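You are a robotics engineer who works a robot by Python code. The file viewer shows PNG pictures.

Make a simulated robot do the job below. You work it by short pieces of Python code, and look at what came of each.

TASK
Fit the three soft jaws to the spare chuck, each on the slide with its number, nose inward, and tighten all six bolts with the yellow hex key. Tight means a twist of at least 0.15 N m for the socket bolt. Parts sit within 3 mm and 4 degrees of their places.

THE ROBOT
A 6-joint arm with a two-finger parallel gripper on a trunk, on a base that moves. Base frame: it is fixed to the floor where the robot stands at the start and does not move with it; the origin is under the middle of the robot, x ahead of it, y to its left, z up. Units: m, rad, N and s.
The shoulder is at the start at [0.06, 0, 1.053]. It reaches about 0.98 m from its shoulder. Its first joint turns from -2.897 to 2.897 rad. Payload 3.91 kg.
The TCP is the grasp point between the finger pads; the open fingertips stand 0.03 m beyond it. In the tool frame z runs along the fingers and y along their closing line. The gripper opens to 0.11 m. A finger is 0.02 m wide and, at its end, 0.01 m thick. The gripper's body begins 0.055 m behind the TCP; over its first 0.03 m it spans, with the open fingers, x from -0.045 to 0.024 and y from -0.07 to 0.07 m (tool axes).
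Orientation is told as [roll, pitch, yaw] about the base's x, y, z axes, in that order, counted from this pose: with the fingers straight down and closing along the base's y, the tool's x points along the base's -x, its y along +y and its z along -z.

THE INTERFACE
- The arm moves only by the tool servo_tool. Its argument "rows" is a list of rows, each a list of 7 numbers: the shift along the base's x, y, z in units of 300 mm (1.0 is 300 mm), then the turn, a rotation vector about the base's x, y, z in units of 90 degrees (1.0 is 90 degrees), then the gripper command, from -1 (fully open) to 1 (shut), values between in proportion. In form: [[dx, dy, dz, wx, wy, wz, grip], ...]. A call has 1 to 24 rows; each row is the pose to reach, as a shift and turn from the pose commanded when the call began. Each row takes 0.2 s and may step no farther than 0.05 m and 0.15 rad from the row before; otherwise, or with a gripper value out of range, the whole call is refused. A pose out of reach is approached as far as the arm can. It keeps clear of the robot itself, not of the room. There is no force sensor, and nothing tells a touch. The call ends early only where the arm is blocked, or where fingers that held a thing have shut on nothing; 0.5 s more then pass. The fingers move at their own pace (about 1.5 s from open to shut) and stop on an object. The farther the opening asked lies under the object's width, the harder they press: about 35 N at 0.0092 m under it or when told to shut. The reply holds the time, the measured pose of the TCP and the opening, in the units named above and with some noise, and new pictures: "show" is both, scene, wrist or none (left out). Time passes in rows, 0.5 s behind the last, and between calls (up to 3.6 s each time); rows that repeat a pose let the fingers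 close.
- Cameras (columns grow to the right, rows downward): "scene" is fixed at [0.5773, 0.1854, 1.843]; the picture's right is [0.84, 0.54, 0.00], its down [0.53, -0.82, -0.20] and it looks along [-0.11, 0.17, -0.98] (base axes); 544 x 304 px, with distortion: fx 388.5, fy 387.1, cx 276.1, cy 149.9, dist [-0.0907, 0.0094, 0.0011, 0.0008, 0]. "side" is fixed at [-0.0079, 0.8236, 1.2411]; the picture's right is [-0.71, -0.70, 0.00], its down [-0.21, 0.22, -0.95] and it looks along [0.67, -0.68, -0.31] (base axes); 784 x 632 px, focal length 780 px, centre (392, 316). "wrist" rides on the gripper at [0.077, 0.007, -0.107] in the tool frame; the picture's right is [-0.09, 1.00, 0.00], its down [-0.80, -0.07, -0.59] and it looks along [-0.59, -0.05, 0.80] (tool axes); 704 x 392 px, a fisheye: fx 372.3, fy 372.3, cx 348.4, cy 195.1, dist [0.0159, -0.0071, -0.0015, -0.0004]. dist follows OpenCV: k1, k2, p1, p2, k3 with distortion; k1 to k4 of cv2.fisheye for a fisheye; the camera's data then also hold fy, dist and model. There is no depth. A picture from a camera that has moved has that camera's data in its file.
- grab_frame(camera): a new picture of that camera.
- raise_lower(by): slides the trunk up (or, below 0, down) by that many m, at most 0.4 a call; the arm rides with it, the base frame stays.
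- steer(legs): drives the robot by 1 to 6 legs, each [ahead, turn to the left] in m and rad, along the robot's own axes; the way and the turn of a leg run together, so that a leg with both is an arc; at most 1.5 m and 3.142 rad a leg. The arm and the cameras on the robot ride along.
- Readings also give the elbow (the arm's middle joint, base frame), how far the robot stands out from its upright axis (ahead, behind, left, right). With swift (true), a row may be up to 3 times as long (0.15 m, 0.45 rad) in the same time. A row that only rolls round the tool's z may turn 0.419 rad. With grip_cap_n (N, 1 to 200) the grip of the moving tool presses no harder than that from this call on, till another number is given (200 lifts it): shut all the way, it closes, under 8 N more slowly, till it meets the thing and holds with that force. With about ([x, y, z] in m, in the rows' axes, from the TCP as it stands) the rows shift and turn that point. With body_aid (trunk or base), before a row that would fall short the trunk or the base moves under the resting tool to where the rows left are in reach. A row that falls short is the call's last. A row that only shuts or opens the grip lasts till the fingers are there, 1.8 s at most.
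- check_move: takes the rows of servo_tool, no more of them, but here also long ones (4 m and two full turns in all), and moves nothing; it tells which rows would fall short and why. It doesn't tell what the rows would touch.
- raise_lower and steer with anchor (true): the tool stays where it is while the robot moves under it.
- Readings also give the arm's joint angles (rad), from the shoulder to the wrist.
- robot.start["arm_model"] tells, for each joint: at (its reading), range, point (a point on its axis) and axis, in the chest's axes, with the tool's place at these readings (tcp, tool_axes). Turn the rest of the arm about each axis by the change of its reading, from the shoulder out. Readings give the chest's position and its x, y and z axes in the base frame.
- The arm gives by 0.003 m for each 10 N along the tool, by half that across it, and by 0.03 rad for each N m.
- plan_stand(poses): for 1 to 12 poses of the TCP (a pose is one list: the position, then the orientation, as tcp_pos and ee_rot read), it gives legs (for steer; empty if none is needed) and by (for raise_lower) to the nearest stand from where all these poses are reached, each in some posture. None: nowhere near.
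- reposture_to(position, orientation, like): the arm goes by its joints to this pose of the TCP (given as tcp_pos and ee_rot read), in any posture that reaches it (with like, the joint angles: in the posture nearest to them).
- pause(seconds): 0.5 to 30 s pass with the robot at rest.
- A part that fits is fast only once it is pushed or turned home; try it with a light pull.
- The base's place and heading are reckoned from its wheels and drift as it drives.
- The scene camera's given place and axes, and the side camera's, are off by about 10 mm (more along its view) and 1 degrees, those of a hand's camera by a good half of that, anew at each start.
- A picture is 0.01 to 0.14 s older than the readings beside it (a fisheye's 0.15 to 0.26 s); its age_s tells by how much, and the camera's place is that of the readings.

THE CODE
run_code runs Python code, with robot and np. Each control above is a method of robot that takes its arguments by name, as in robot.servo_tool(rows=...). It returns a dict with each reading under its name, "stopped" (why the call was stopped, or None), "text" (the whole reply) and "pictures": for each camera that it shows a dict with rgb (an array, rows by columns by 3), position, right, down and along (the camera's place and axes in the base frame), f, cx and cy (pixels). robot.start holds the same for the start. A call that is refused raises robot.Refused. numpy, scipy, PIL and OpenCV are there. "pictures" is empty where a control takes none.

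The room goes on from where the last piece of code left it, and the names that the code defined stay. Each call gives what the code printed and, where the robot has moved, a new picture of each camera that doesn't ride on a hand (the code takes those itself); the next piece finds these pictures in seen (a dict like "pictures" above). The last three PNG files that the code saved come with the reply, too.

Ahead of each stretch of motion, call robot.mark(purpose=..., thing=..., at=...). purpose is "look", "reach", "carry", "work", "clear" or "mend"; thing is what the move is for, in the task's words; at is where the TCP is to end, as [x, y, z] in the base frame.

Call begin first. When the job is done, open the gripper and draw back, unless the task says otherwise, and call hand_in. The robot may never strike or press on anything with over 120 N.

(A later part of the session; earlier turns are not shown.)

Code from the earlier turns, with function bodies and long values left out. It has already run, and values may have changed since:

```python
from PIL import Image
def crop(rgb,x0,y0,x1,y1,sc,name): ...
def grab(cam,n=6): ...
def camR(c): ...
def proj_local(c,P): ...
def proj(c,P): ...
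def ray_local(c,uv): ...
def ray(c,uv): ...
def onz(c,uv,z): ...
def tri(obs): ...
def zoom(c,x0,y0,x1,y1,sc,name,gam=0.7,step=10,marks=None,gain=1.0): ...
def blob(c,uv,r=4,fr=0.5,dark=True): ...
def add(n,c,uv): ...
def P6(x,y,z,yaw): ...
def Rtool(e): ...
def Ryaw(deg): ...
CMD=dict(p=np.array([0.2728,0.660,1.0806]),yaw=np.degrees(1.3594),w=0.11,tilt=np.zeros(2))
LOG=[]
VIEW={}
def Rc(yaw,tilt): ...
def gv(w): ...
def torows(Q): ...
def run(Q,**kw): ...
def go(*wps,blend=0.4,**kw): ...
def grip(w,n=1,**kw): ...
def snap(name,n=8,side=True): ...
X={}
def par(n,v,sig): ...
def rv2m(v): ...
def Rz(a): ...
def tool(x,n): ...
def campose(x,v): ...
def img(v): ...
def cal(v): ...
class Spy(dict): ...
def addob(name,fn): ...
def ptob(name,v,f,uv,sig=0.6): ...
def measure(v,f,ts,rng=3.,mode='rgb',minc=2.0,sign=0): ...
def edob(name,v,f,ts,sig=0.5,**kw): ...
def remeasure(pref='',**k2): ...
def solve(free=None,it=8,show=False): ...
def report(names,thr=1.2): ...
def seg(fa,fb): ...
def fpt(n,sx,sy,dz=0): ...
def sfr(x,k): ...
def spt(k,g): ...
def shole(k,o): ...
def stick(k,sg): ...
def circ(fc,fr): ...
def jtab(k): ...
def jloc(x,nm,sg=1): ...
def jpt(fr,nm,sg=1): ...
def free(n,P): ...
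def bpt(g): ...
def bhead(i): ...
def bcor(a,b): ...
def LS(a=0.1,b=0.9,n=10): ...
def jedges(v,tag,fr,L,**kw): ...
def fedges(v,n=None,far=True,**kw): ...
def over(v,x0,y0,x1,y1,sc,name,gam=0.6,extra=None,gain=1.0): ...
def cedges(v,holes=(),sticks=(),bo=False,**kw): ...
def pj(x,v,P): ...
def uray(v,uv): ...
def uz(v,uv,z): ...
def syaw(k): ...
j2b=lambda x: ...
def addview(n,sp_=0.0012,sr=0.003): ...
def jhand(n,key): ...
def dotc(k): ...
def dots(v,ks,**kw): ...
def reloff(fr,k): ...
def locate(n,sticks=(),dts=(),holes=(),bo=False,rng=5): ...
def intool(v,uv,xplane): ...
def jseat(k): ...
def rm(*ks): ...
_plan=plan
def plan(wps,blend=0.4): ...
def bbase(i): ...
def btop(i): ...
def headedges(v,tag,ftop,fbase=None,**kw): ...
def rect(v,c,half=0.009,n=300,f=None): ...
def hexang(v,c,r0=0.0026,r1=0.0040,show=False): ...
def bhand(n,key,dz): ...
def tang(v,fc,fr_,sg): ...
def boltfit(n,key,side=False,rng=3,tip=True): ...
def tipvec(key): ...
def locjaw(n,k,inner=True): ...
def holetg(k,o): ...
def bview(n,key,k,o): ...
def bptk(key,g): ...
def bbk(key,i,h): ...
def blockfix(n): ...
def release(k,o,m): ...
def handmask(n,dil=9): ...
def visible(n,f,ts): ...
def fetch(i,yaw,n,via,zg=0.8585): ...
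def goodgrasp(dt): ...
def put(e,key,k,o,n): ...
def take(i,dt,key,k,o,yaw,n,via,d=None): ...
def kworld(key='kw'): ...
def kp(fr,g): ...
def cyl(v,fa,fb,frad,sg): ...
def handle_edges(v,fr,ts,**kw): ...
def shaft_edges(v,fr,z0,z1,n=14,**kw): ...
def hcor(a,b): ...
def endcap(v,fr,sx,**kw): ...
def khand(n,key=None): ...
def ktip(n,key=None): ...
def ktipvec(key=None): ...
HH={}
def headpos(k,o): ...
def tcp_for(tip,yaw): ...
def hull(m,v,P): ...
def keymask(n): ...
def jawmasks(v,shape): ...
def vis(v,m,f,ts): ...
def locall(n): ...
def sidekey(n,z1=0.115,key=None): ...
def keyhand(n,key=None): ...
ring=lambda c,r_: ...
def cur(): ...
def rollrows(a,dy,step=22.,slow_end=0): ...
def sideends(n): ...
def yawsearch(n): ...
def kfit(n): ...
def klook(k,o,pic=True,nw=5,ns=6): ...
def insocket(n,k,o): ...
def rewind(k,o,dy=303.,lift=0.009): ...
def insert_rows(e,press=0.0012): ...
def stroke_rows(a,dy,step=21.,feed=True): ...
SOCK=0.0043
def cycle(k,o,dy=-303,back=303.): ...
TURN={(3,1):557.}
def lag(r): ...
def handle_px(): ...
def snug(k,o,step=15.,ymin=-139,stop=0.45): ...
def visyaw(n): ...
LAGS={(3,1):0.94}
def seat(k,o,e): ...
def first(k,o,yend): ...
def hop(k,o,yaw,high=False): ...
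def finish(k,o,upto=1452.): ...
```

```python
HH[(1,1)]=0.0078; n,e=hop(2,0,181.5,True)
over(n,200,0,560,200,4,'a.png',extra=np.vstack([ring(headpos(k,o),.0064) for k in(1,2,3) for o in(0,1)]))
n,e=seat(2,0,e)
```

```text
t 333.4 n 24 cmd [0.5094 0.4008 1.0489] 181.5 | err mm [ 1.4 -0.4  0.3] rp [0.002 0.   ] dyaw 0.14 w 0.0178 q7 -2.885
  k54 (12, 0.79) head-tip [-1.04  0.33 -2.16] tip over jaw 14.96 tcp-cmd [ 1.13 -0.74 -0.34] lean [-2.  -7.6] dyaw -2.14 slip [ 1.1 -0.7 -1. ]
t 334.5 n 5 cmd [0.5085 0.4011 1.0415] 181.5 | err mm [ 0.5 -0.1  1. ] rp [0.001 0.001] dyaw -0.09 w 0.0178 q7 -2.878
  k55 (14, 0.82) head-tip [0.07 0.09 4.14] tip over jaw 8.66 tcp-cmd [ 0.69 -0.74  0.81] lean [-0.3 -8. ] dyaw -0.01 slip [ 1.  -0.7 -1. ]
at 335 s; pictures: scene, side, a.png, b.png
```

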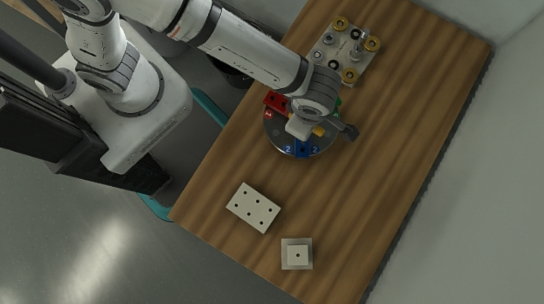

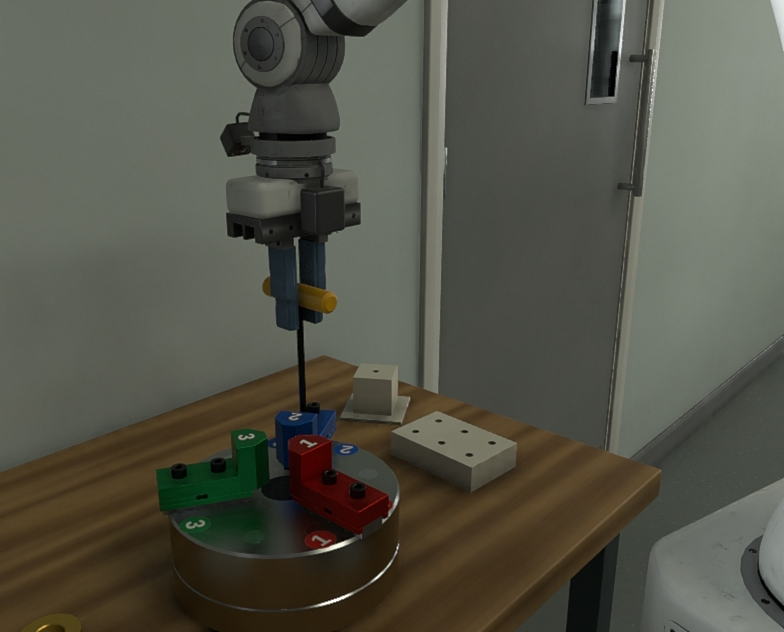

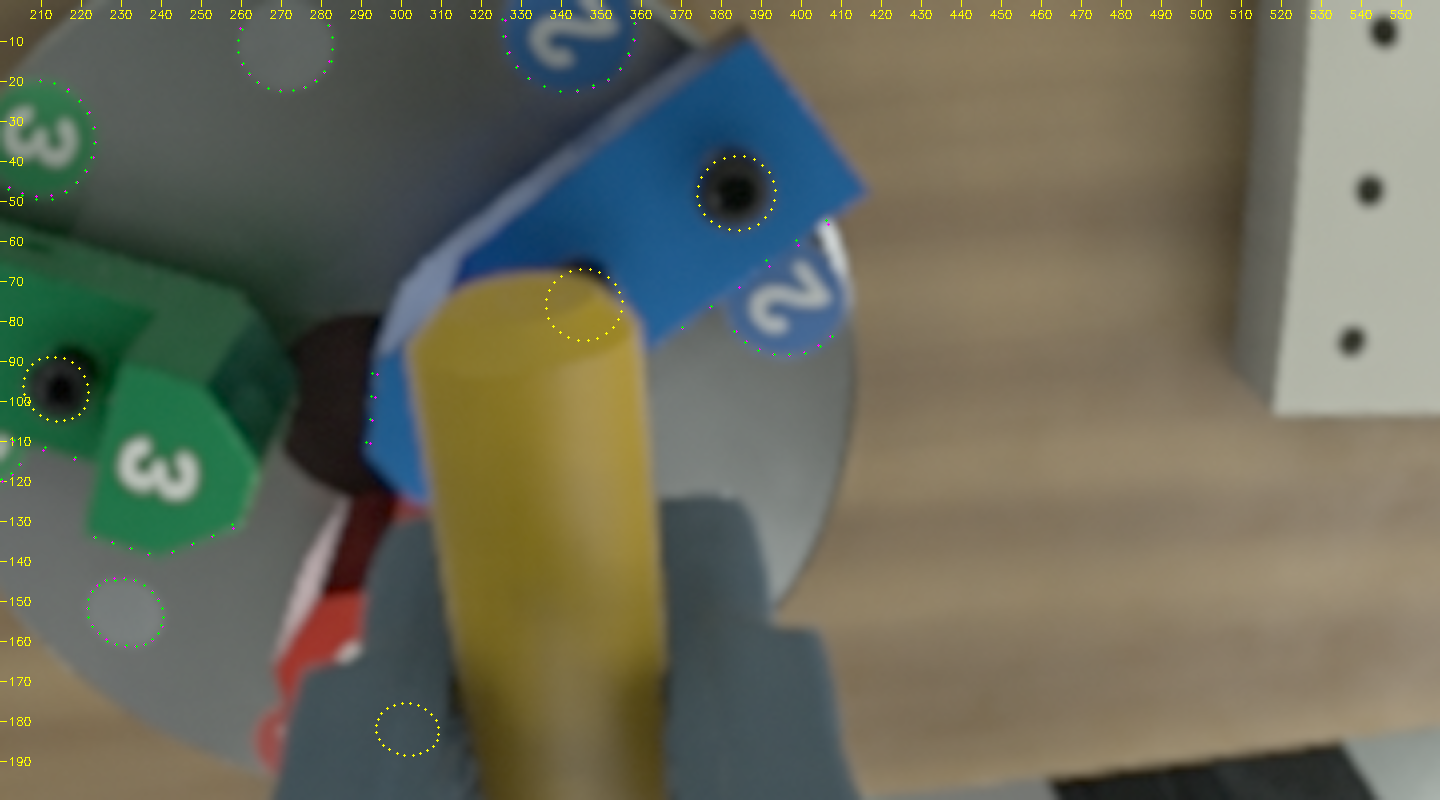

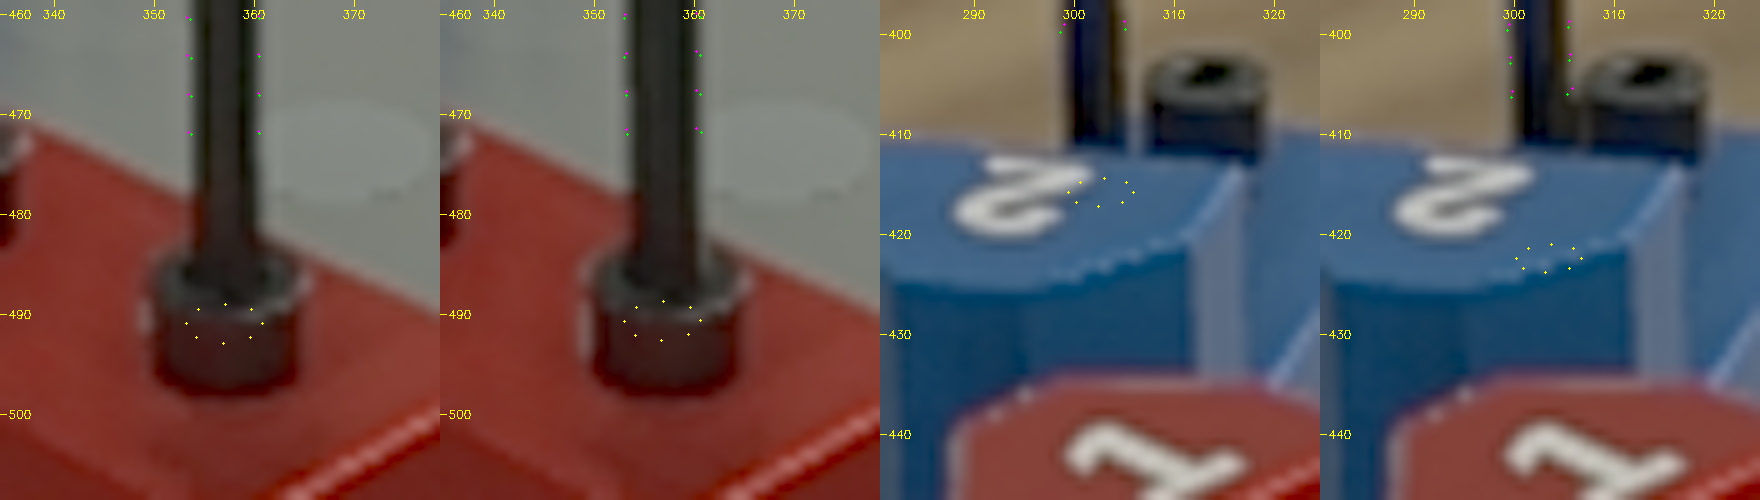

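```python
n,e=first(2,0,-138.5)
for i in range(3): n,e=cycle(2,0)
n,e=finish(2,0); print(TURN,LAGS)
```

```text
t 338.7 n 20 cmd [0.5081 0.4009 1.0399] -138.5 | err mm [2.6 0.6 1.9] rp [ 0.    -0.001] dyaw -0.1 w 0.0178 q7 2.702
  k56 (15, 0.69) head-tip [-0.36 -0.05  4.52] tip over jaw 7.18 tcp-cmd [ 1.46 -1.14  0.95] lean [ 1.2 -4.5] dyaw 1.20 slip [ 1.6 -0.7 -0.8]
t 342.8 n 18 cmd [0.5087 0.4011 1.0484] 164.5 | err mm [2.5 0.7 1.1] rp [ 0.003 -0.004] dyaw -0.06 w 0.0178 q7 -2.583
  k57 (12, 0.71) head-tip [-0.79 -0.48 -3.23] tip over jaw 14.93 tcp-cmd [ 1.84 -0.54  0.21] lean [-4.1 -4. ] dyaw -0.08 slip [ 1.6 -1.5 -1.5]
t 347.3 n 21 cmd [0.5075 0.4005 1.0383] -138.5 | err mm [0.8 0.7 3.6] rp [ 0.004 -0.001] dyaw 0.02 w 0.0178 q7 2.705
  k58 (14, 0.66) head-tip [-0.31 -0.03  4.48] tip over jaw 6.17 tcp-cmd [ 1.41 -0.6   1.53] lean [ 5.6 -5.9] dyaw 2.24 slip [ 1.3 -0.7 -0.8]
t 351.3 n 18 cmd [0.5082 0.4007 1.0468] 164.5 | err mm [ 0.8 -1.1  0. ] rp [0.002 0.   ] dyaw 0.11 w 0.0178 q7 -2.587
  k59 (13, 0.74) head-tip [ 0.41  0.49 -1.7 ] tip over jaw 12.36 tcp-cmd [ 1.34 -0.51 -0.78] lean [-5.3 -8.9] dyaw 0.18 slip [ 1.7 -0.6 -1. ]
t 355.7 n 21 cmd [0.5078 0.4009 1.0382] -138.5 | err mm [ 1.4 -0.3  1.1] rp [0. 0.] dyaw -0.16 w 0.0178 q7 2.702
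  k60 (15, 0.67) head-tip [-0.26 -0.05  4.56] tip over jaw 5.06 tcp-cmd [ 1.65 -1.36  0.48] lean [ 1.1 -2.8] dyaw 1.03 slip [ 1.8 -0.5 -0.8]
t 359.6 n 18 cmd [0.5085 0.4011 1.0467] 164.5 | err mm [ 1.5 -0.8 -0.1] rp [0.006 0.001] dyaw 0.28 w 0.0178 q7 -2.587
  k61 (12, 0.75) head-tip [ 0.06  0.17 -3.8 ] tip over jaw 13.42 tcp-cmd [ 1.4  -0.28  0.33] lean [ -5.2 -11.3] dyaw -0.69 slip [ 1.7 -0.8 -1. ]
t 364.0 n 21 cmd [0.5078 0.4011 1.0361] -138.5 | err mm [ 0.7 -0.3  2.1] rp [ 0.004 -0.002] dyaw 0.07 w 0.0178 q7 2.707
  k62 (14, 0.67) head-tip [-0.29 -0.07  4.46] tip over jaw 4.11 tcp-cmd [ 1.6  -0.85  1.68] lean [ 1.3 -7.7] dyaw 1.48 slip [ 2.2 -0.6 -0.8]
t 368.1 n 18 cmd [0.5085 0.4013 1.0446] 164.5 | err mm [ 2.9 -0.8 -0.4] rp [ 0.001 -0.002] dyaw 0.05 w 0.0178 q7 -2.587
  k63 (12, 0.75) head-tip [-0.12 -0.49 -2.1 ] tip over jaw 10.67 tcp-cmd [ 1.27 -0.68 -0.26] lean [-3.1 -4. ] dyaw 0.14 slip [ 1.8 -0.6 -1.6]
t 372.1 n 19 cmd [0.5076 0.3999 1.0359] -73.5 | err mm [ 2.1 -0.3  1.1] rp [ 0.002 -0.003] dyaw 0.51 w 0.0178 q7 1.559
  k64 (8, 0.76) head-tip [-0.16 -0.53  3.95] tip over jaw 3.80 tcp-cmd [ 0.93 -0.29  1.59] lean [11.1 -0.6] dyaw 1.08 slip [ 2.  -0.9 -0.8]
t 372.9 n 2 cmd [0.5076 0.4    1.0358] -83.5 | err mm [ 2.4 -0.2  1.1] rp [ 0.001 -0.002] dyaw 0.76 w 0.0179 q7 1.73
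t 373.5 n 2 cmd [0.5076 0.4002 1.0358] -93.5 | err mm [ 2.5 -0.4  1.1] rp [ 0.003 -0.001] dyaw 1.14 w 0.0179 q7 1.895
total 1472.0 lag 1.1392034249112726 [np.float64(330.5), np.float64(337.0)]
  k65 (8, 0.82) head-tip [-0.5  -0.35  4.26] tip over jaw 3.43 tcp-cmd [ 1.86 -0.65  1.29] lean [ 5.6 -1.3] dyaw 1.68 slip [ 0.5 -2.4 -1.9]
{(3, 1): 1464.0, (3, 0): np.float64(1466.0), (1, 0): np.float64(1464.0), (1, 1): np.float64(1462.0), (2, 0): np.float64(1472.0)} {(3, 1): 0.94, (3, 0): np.float64(0.93), (1, 0): np.float64(1.16), (1, 1): np.float64(0.88), (2, 0): np.float64(1.14)}
at 374 s; pictures: scene, side, b.png
```

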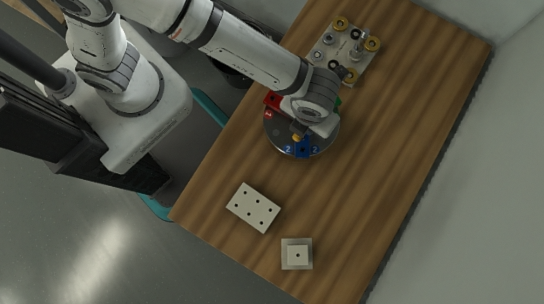

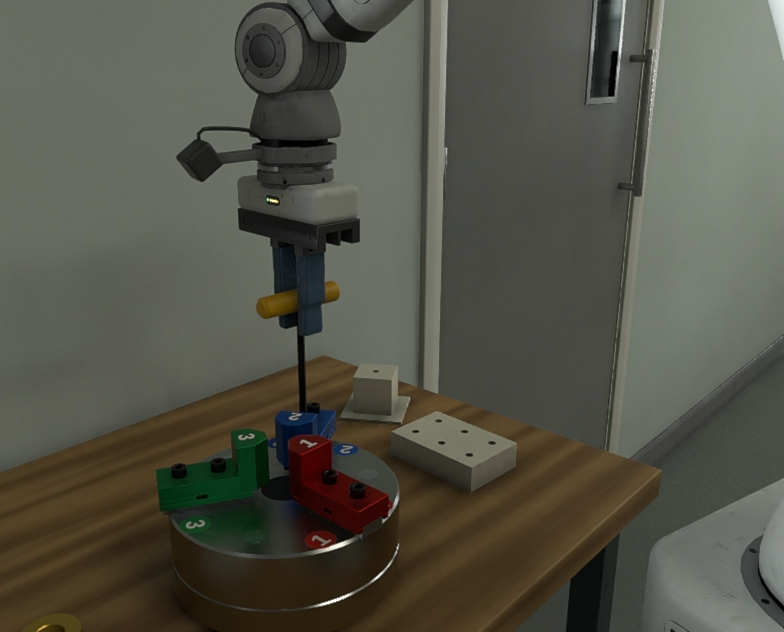

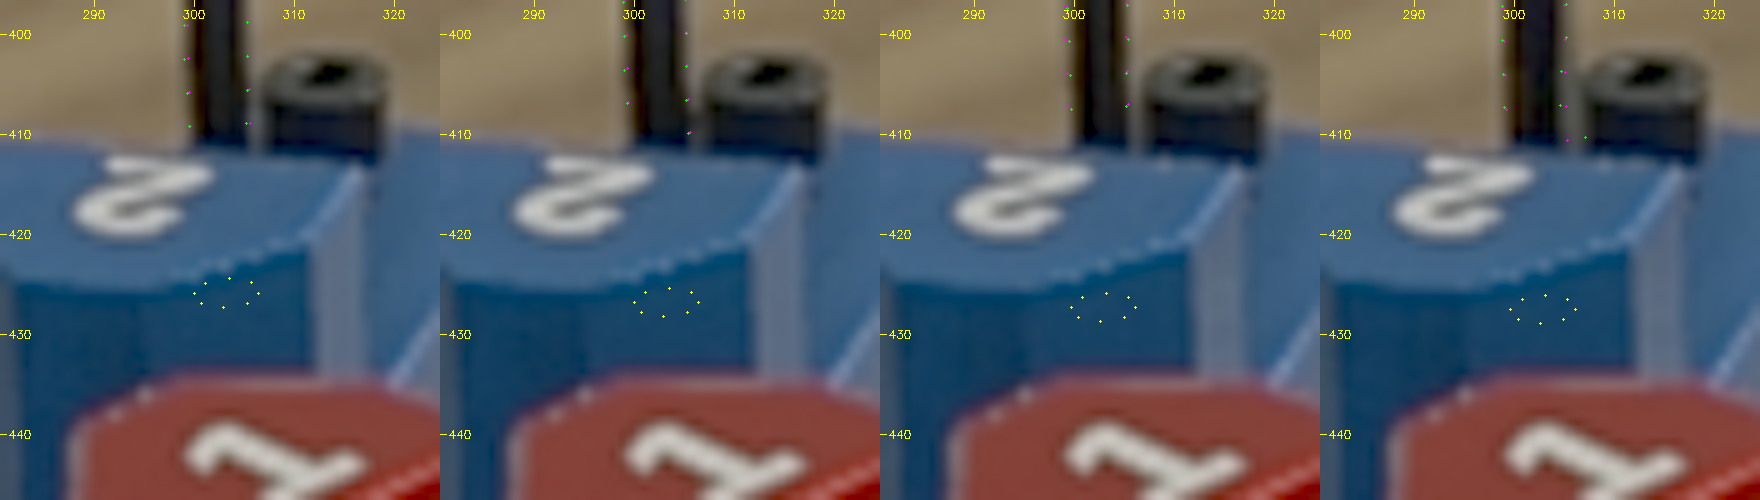

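```python
HH[(2,0)]=0.0078; n,e=hop(2,1,181.0)
n,e=seat(2,1,e)
```

```text
t 377.8 n 20 cmd [0.5267 0.374  1.0489] 181.0 | err mm [ 1.5 -0.8 -0.2] rp [ 0.003 -0.008] dyaw -0.05 w 0.0179 q7 -2.943
  k66 (11, 0.71) head-tip [-0.99  0.28 -2.38] tip over jaw 15.18 tcp-cmd [ 1.79 -0.99 -0.12] lean [-7.7 -5.4] dyaw -0.30 slip [ 0.8 -1.7 -0.6]
t 378.9 n 5 cmd [0.5258 0.3743 1.0413] 181.0 | err mm [ 1.9 -1.   5.3] rp [ 0.001 -0.004] dyaw -0.16 w 0.0179 q7 -2.937
  k67 (12, 0.71) head-tip [-0.16  0.32  1.13] tip over jaw 11.67 tcp-cmd [ 1.69 -1.2   4.05] lean [-6.8 -5.9] dyaw 0.02 slip [ 0.9 -1.7 -0.6]
at 379 s; pictures: scene, side, b.png
```

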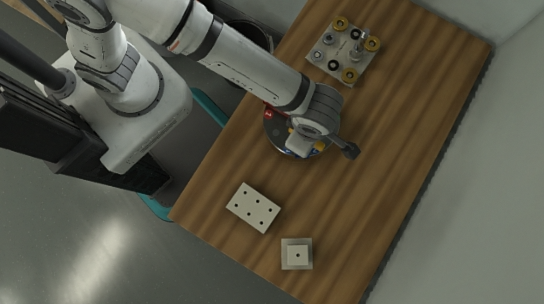

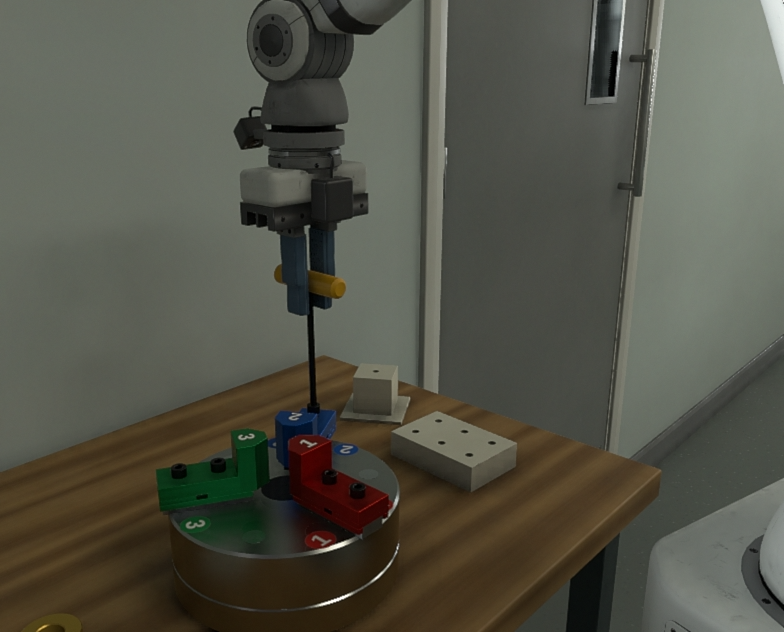

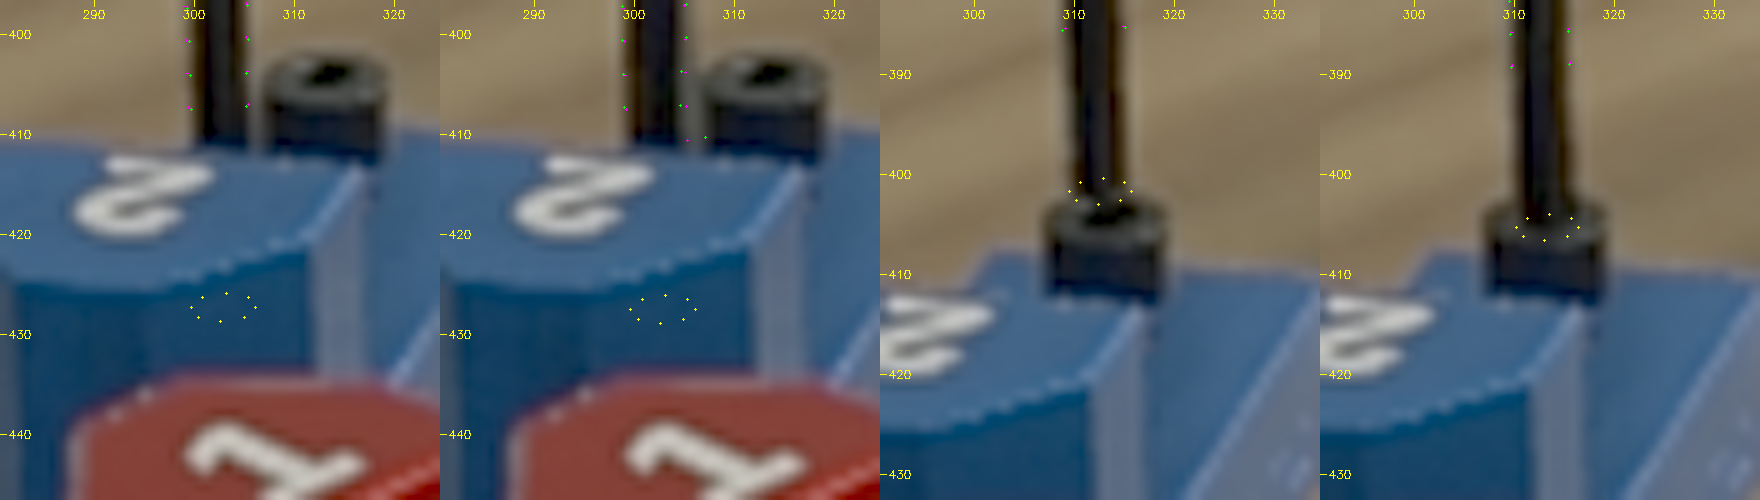

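```python
robot.mark(purpose='work',thing='socket bolt',at=[float(v) for v in CMD['p']])
a=cur(); a[2]+=0.001
Q=stroke_rows(a,-24.,5.,feed=False)
r=run(Q); n,e=klook(2,1)
print(lag(r))
```

```text
t 380.4 n 7 cmd [0.5261 0.3742 1.0423] 157.0 | err mm [ 1.9 -0.6  4.3] rp [ 0.006 -0.006] dyaw 0.16 w 0.0179 q7 -2.522
  k68 (8, 0.73) head-tip [-0.19  0.19  1.01] tip over jaw 11.79 tcp-cmd [ 2.25 -0.85  3.17] lean [-13.   -6.1] dyaw 1.57 slip [ 1.1 -1.3 -0.8]
0.16232320438481906
at 380 s; pictures: scene, side, b.png
```

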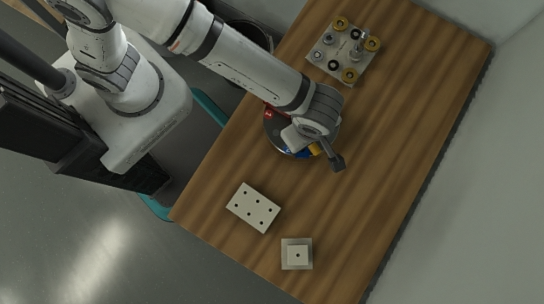

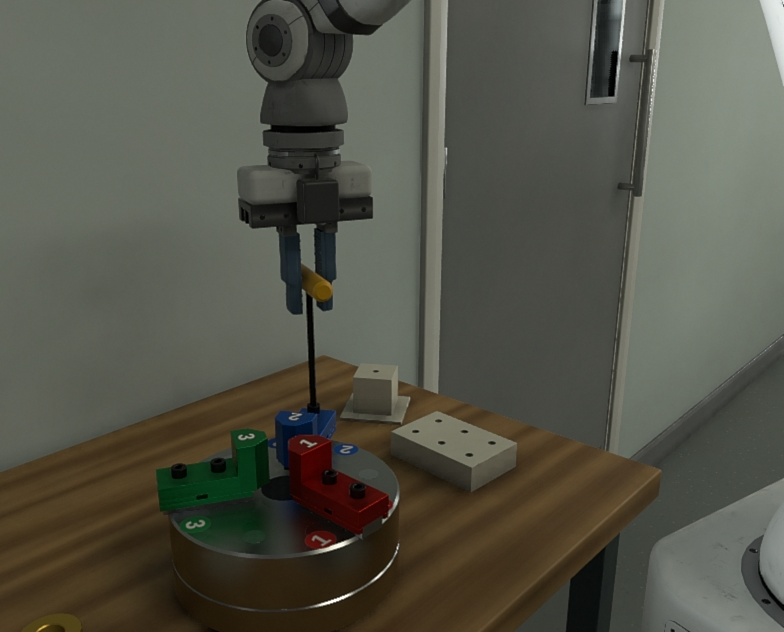

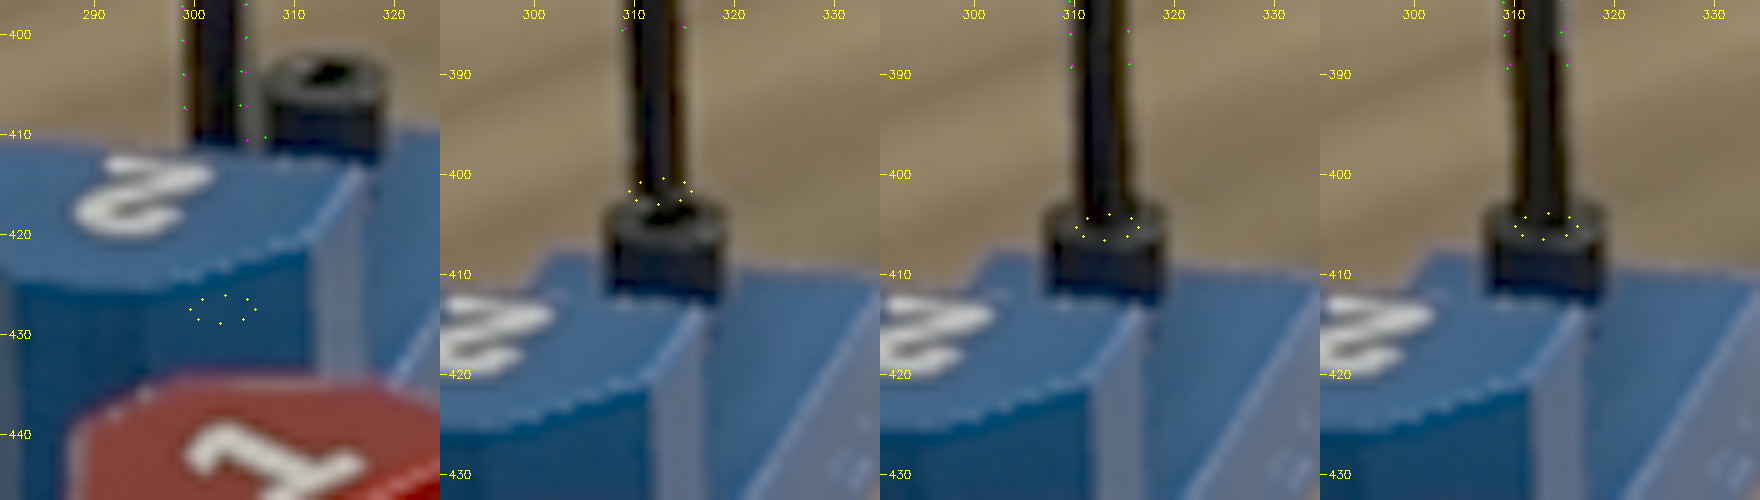

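```python
a=cur(); a[2]+=0.0018
Q=stroke_rows(a,-42.,6.,feed=False)
r=run(Q); n,e=klook(2,1)
print(lag(r))
w=VIEW[n]
print(pj(X,n,headpos(2,1)))
```

```text
t 382.3 n 9 cmd [0.5265 0.3739 1.0441] 115.0 | err mm [ 2.6 -1.7  0.8] rp [0.007 0.001] dyaw 0.22 w 0.0179 q7 -1.792
  k69 (8, 0.55) head-tip [ 0.22 -0.08  3.14] tip over jaw 9.66 tcp-cmd [ 1.6  -0.6  -0.76] lean [-12.5  -1.6] dyaw 1.93 slip [ 1.2 -0.8 -0.9]
0.2218126008085619
[[345.5993  76.5836]]
at 382 s; pictures: scene, side, b.png
```

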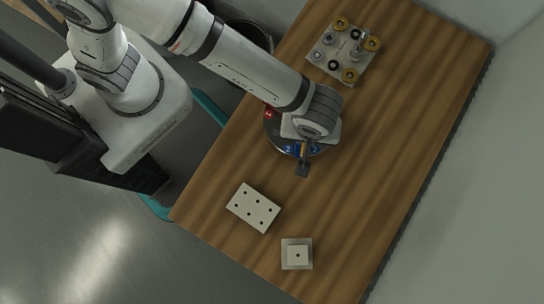

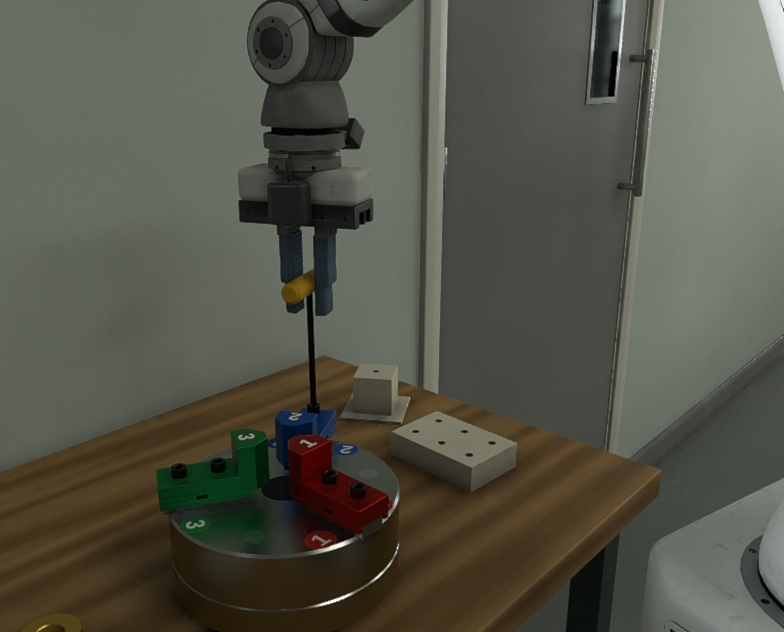

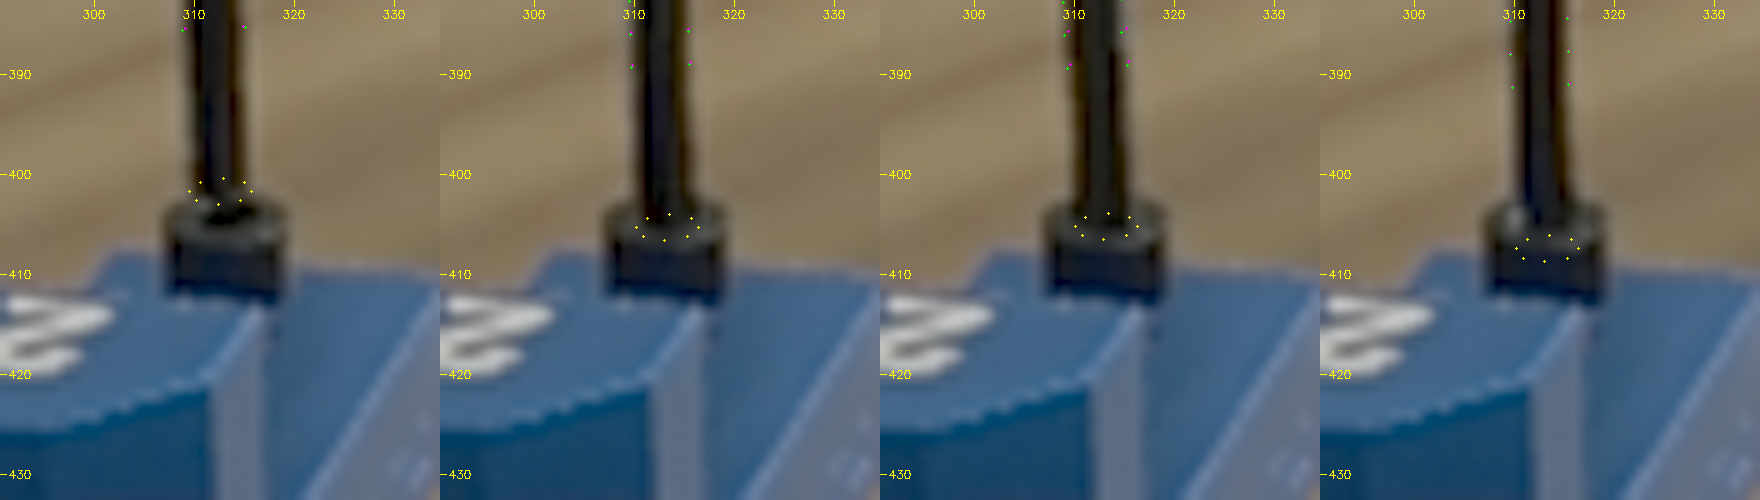

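```python
a=cur(); a1=a.copy(); a1[2]-=0.0025; a1[:2]+=[-0.0003,0.0002]; dy=-138.5-a[3]
r=run(np.vstack([a1,stroke_rows(a1,dy,18.)])); TURN[(2,1)]=-dy+40; HH[(2,1)]+=0.00125*(dy-25)/360
n,e=klook(2,1); print(lag(r))
assert abs(e[2]-SOCK)<0.0007 and r['grip_width']<0.0185 and not r['stopped'] and lag(r)<0.6
for i in range(3): cycle(2,1)
print(TURN,HH)
```

```text
t 386.1 n 18 cmd [0.5251 0.3743 1.0407] -138.5 | err mm [ 1.8 -0.7  0.8] rp [ 0.005 -0.001] dyaw 0.13 w 0.0179 q7 2.641
  k70 (13, 0.51) head-tip [-0.37  0.03  4.64] tip over jaw 7.20 tcp-cmd [ 1.64 -1.28  0.16] lean [ 1.9 -5.3] dyaw 1.46 slip [ 0.6 -1.1 -0.5]
0.13069247590618716
t 390.2 n 18 cmd [0.5257 0.3745 1.0492] 164.5 | err mm [1.9 0.  0.4] rp [ 0.005 -0.003] dyaw -0.0 w 0.0178 q7 -2.648
  k71 (11, 0.71) head-tip [-0.31 -0.12 -2.98] tip over jaw 14.81 tcp-cmd [ 2.18 -0.46 -0.73] lean [-8.5 -8.7] dyaw -0.16 slip [ 1.4 -1.4 -0.8]
t 394.6 n 21 cmd [0.5249 0.3742 1.0394] -138.5 | err mm [ 2.7 -1.   0.2] rp [-0.001  0.   ] dyaw -0.21 w 0.0178 q7 2.639
  k72 (13, 0.54) head-tip [-0.43  0.04  4.8 ] tip over jaw 5.99 tcp-cmd [ 1.62 -1.33  0.29] lean [ 4.3 -4.2] dyaw 1.90 slip [ 0.9 -0.9 -0.6]
t 398.9 n 18 cmd [0.5255 0.3744 1.0479] 164.5 | err mm [ 1.9  0.8 -0.5] rp [ 0.006 -0.003] dyaw -0.12 w 0.0178 q7 -2.644
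  k73 (11, 0.72) head-tip [ 0.48 -0.52 -2.48] tip over jaw 13.28 tcp-cmd [ 1.59  0.19 -0.94] lean [ -8.4 -10. ] dyaw 0.11 slip [ 1.5 -1.2 -0.9]
t 403.3 n 21 cmd [0.5252 0.3738 1.0385] -138.5 | err mm [0.5 0.  1.5] rp [ 0.005 -0.003] dyaw -0.16 w 0.0178 q7 2.646
  k74 (15, 0.65) head-tip [-0.23 -0.16  4.65] tip over jaw 5.10 tcp-cmd [ 1.64 -0.75  0.23] lean [-0.1 -3.9] dyaw 0.59 slip [ 0.9 -0.9 -0.6]
t 407.1 n 18 cmd [0.5259 0.374  1.047 ] 164.5 | err mm [2.5 0.2 1.2] rp [0.005 0.001] dyaw 0.17 w 0.0178 q7 -2.649
  k75 (10, 0.68) head-tip [-0.46 -0.07 -3.56] tip over jaw 13.31 tcp-cmd [ 1.77 -0.   -0.06] lean [-5.  -8.7] dyaw -0.97 slip [ 1.6 -1.2 -0.9]
t 411.5 n 21 cmd [0.5249 0.3737 1.0366] -138.5 | err mm [ 1.8 -1.5  3.1] rp [0.005 0.   ] dyaw -0.27 w 0.0178 q7 2.642
  k76 (15, 0.6) head-tip [-0.25 -0.02  4.7 ] tip over jaw 4.01 tcp-cmd [ 1.55 -0.82  1.06] lean [ 3.3 -3.9] dyaw 0.68 slip [ 0.9 -0.8 -0.6]
{(3, 1): 1464.0, (3, 0): np.float64(1466.0), (1, 0): np.float64(1464.0), (1, 1): np.float64(1462.0), (2, 0): np.float64(1472.0), (2, 1): np.float64(1193.5)} {(1, 0): 0.0078, (1, 1): 0.0078, (2, 0): 0.0078, (2, 1): np.float64(0.008707986111111113), (3, 0): 0.0078, (3, 1): 0.0078}
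at 411 s; pictures: scene, side, b.png
```

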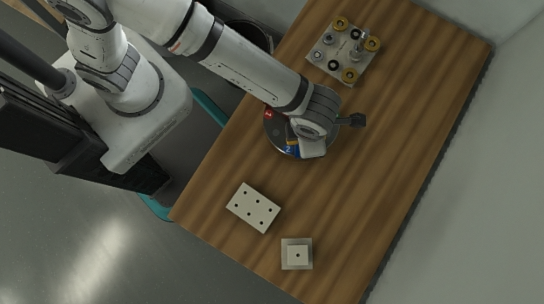

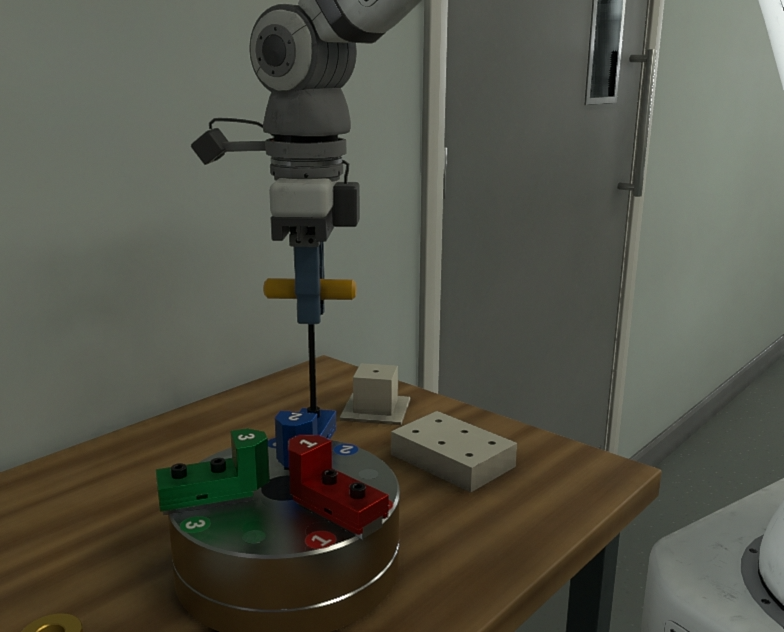

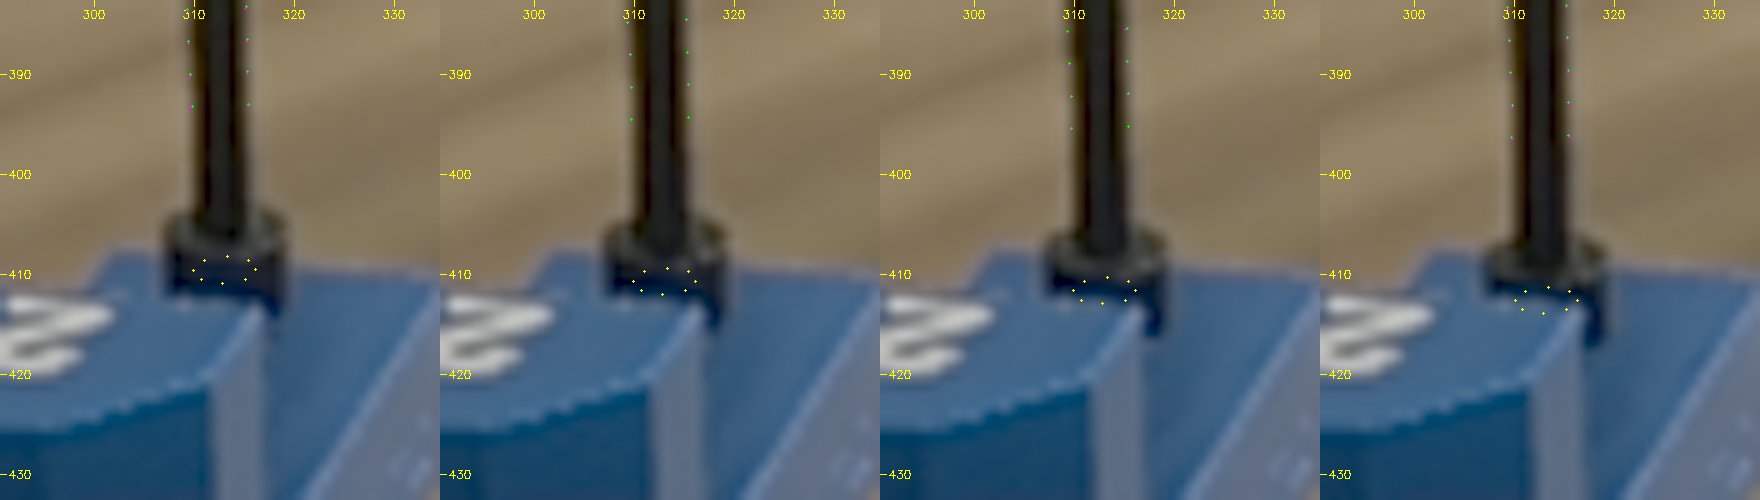

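```python
k,o=2,1
r=rewind(k,o,303.,0.0085); n,e=klook(k,o,pic=False)
assert np.hypot(*e[:2])<0.002 and e[2]<-0.001 and not r['stopped']
dy=-(1432-TURN[(k,o)]+3); Q=insert_rows(e*[0.7,0.8,1],0.0017)
r=run(np.vstack([Q,stroke_rows(Q[-1],dy,19.)])); HH[(k,o)]+=0.00125*(dy+3)/360; TURN[(k,o)]+=-dy-3
n,e=klook(k,o); assert abs(e[2]-SOCK)<0.001
if lag(r)<0.85 and r['grip_width']<0.0182: print(snug(k,o,10.,ymin=-150,stop=0.8))
LAGS[(k,o)]=round(lag(LOG[-1][1]),2); klook(k,o); print(LAGS,TURN)
```

```text
t 415.3 n 18 cmd [0.5255 0.3739 1.0451] 164.5 | err mm [1.  0.1 1.4] rp [ 0.001 -0.002] dyaw 0.17 w 0.0178 q7 -2.655
  k77 (10, 0.78) head-tip [-0.15  0.33 -2.36] tip over jaw 11.07 tcp-cmd [ 1.63 -0.84 -0.38] lean [-3.8 -4.8] dyaw -1.03 slip [ 1.7 -1.1 -0.9]
t 419.2 n 19 cmd [0.5246 0.3733 1.0359] -77.0 | err mm [0.8 0.8 2.7] rp [-0.001 -0.004] dyaw 0.05 w 0.0178 q7 1.562
  k78 (6, 0.95) head-tip [-0.16 -0.29  4.18] tip over jaw 3.70 tcp-cmd [ 1.58 -0.38  1.45] lean [ 7.9 -3.1] dyaw 1.75 slip [-0.  -0.6 -0.8]
t 420.1 n 2 cmd [0.5246 0.3734 1.0359] -87.0 | err mm [0.8 0.9 2.7] rp [ 0.    -0.004] dyaw 0.54 w 0.0178 q7 1.731
t 420.7 n 2 cmd [0.5246 0.3735 1.0358] -97.0 | err mm [0.8 0.9 2.8] rp [ 0.002 -0.002] dyaw 1.09 w 0.0179 q7 1.899
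total 1452.0 lag 1.086865095100194 [np.float64(331.5), np.float64(337.0)]
True
  k79 (11, 0.83) head-tip [-0.28 -0.05  4.43] tip over jaw 3.38 tcp-cmd [ 2.11 -0.84  1.2 ] lean [ 3.8 -3.3] dyaw 1.85 slip [-0.3 -0.9 -0.5]
{(3, 1): 0.94, (3, 0): np.float64(0.93), (1, 0): np.float64(1.16), (1, 1): np.float64(0.88), (2, 0): np.float64(1.14), (2, 1): np.float64(1.09)} {(3, 1): 1464.0, (3, 0): np.float64(1466.0), (1, 0): np.float64(1464.0), (1, 1): np.float64(1462.0), (2, 0): np.float64(1472.0), (2, 1): np.float64(1452.0)}
at 421 s; pictures: scene, side, b.png
```

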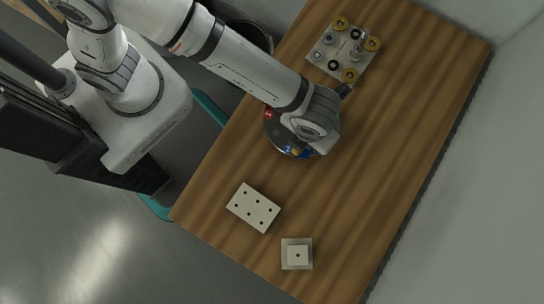

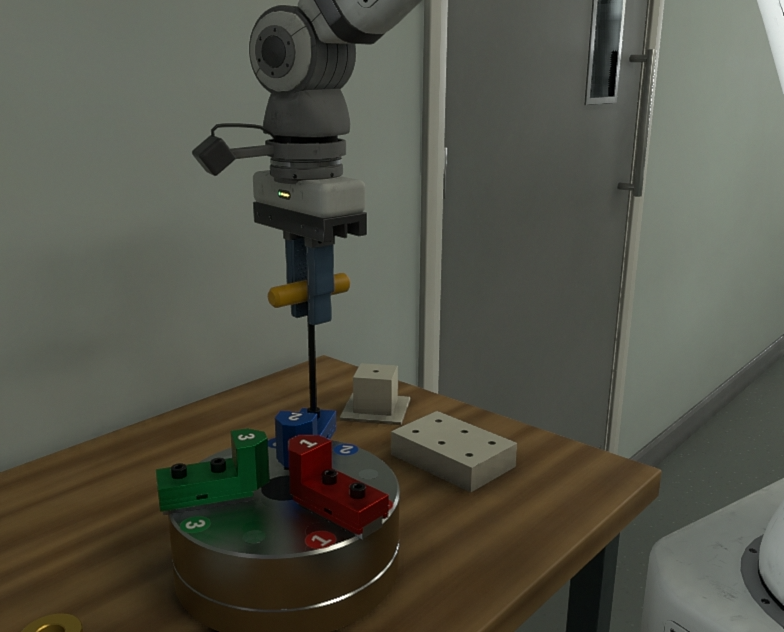

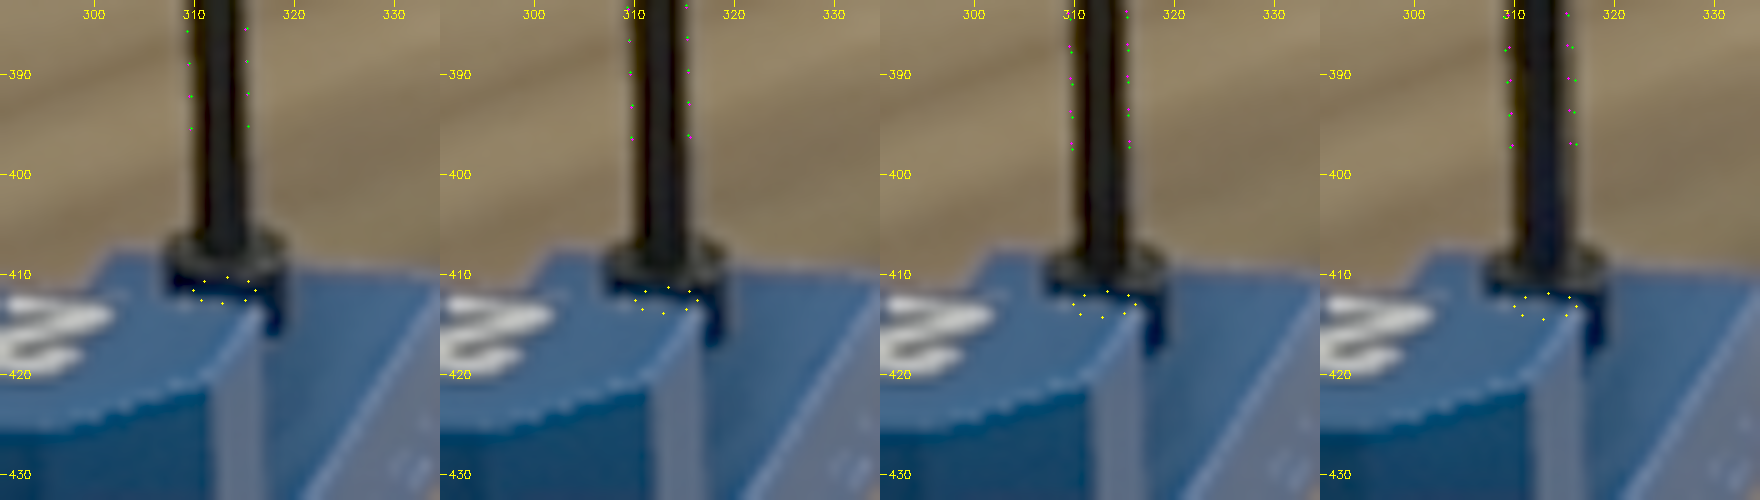

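```python
HH[(2,1)]=0.0078
print(X['hold'], ktipvec())
hole=np.array([X['hold'][0],X['hold'][1],0.8539])
tg=tcp_for(hole+[-0.0012,0.0007,0.009],-55.9)
robot.mark(purpose='carry',thing='yellow hex key',at=[0.661,0.154,0.930])
r=go(dict(d=[0,0,0.002],yaw=CMD['yaw']+2.5,t=0.15),dict(z=1.060,v=0.06),dict(p=tg+[0,0,0.035],yaw=-55.9,v=0.2),dict(p=tg,v=0.06),blend=0.3)
```

```text
[ 0.6609  0.1541  0.8539 -0.9689] [0.     0.0007 0.1268]
t 423.9 n 14 cmd [0.6591 0.1544 0.9897] -55.9 | err mm [1.2 0.9 1. ] rp [-0.003  0.002] dyaw -0.08 w 0.0179 q7 0.78
at 424 s; pictures: scene, side
```

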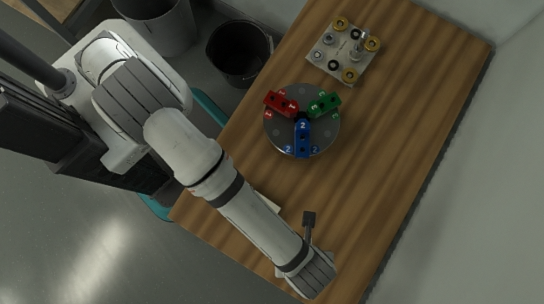

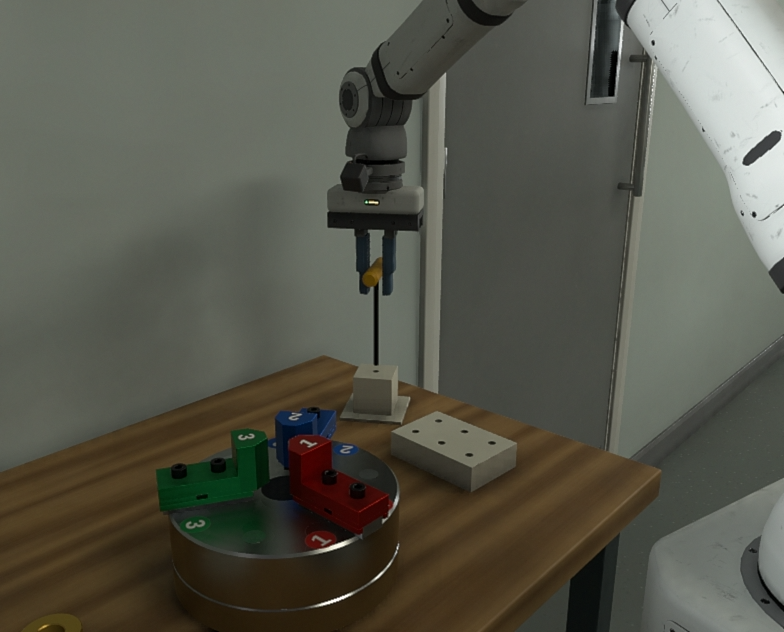

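```python
n='hh1'; w=snap(n,8); w['side']=grab('side',10); addview(n)
t=ktip(n)(X); print('tip',t,'hole',hole, pj(X,n,t), pj(X,n,hole), pj(X,'sd',t), pj(X,'sd',hole))
C=np.array([hcor(a,b)(X) for a in(1,-1) for b in(1,-1)])
print(pj(X,n,C))
ex=np.vstack([C,ring(t,.003)[::3],ring(hole,.004)[::3]])
over('sd:'+n,345,345,410,395,16,'a.png',gam=.7,extra=ex)
over(n,270,20,420,150,7,'b.png',gam=.7,extra=ex)
Image.fromarray(w['rgb']).save('c.png')
```

```text
hh1 cam in tool(read) [ 0.0723  0.0087 -0.1063] (cmd) [ 0.0722  0.0106 -0.1074]
tip [0.6604 0.1556 0.8639] hole [0.6609 0.1541 0.8539] [[345.8674  75.3191]] [[345.6879  72.8722]] [[375.1982 363.9615]] [[375.7014 370.7447]]
[[383.676  102.6971]
 [314.9174 108.6703]
 [379.3279  35.1449]
 [304.9864  42.2888]]
at 424 s; pictures: a.png, b.png, c.png
```

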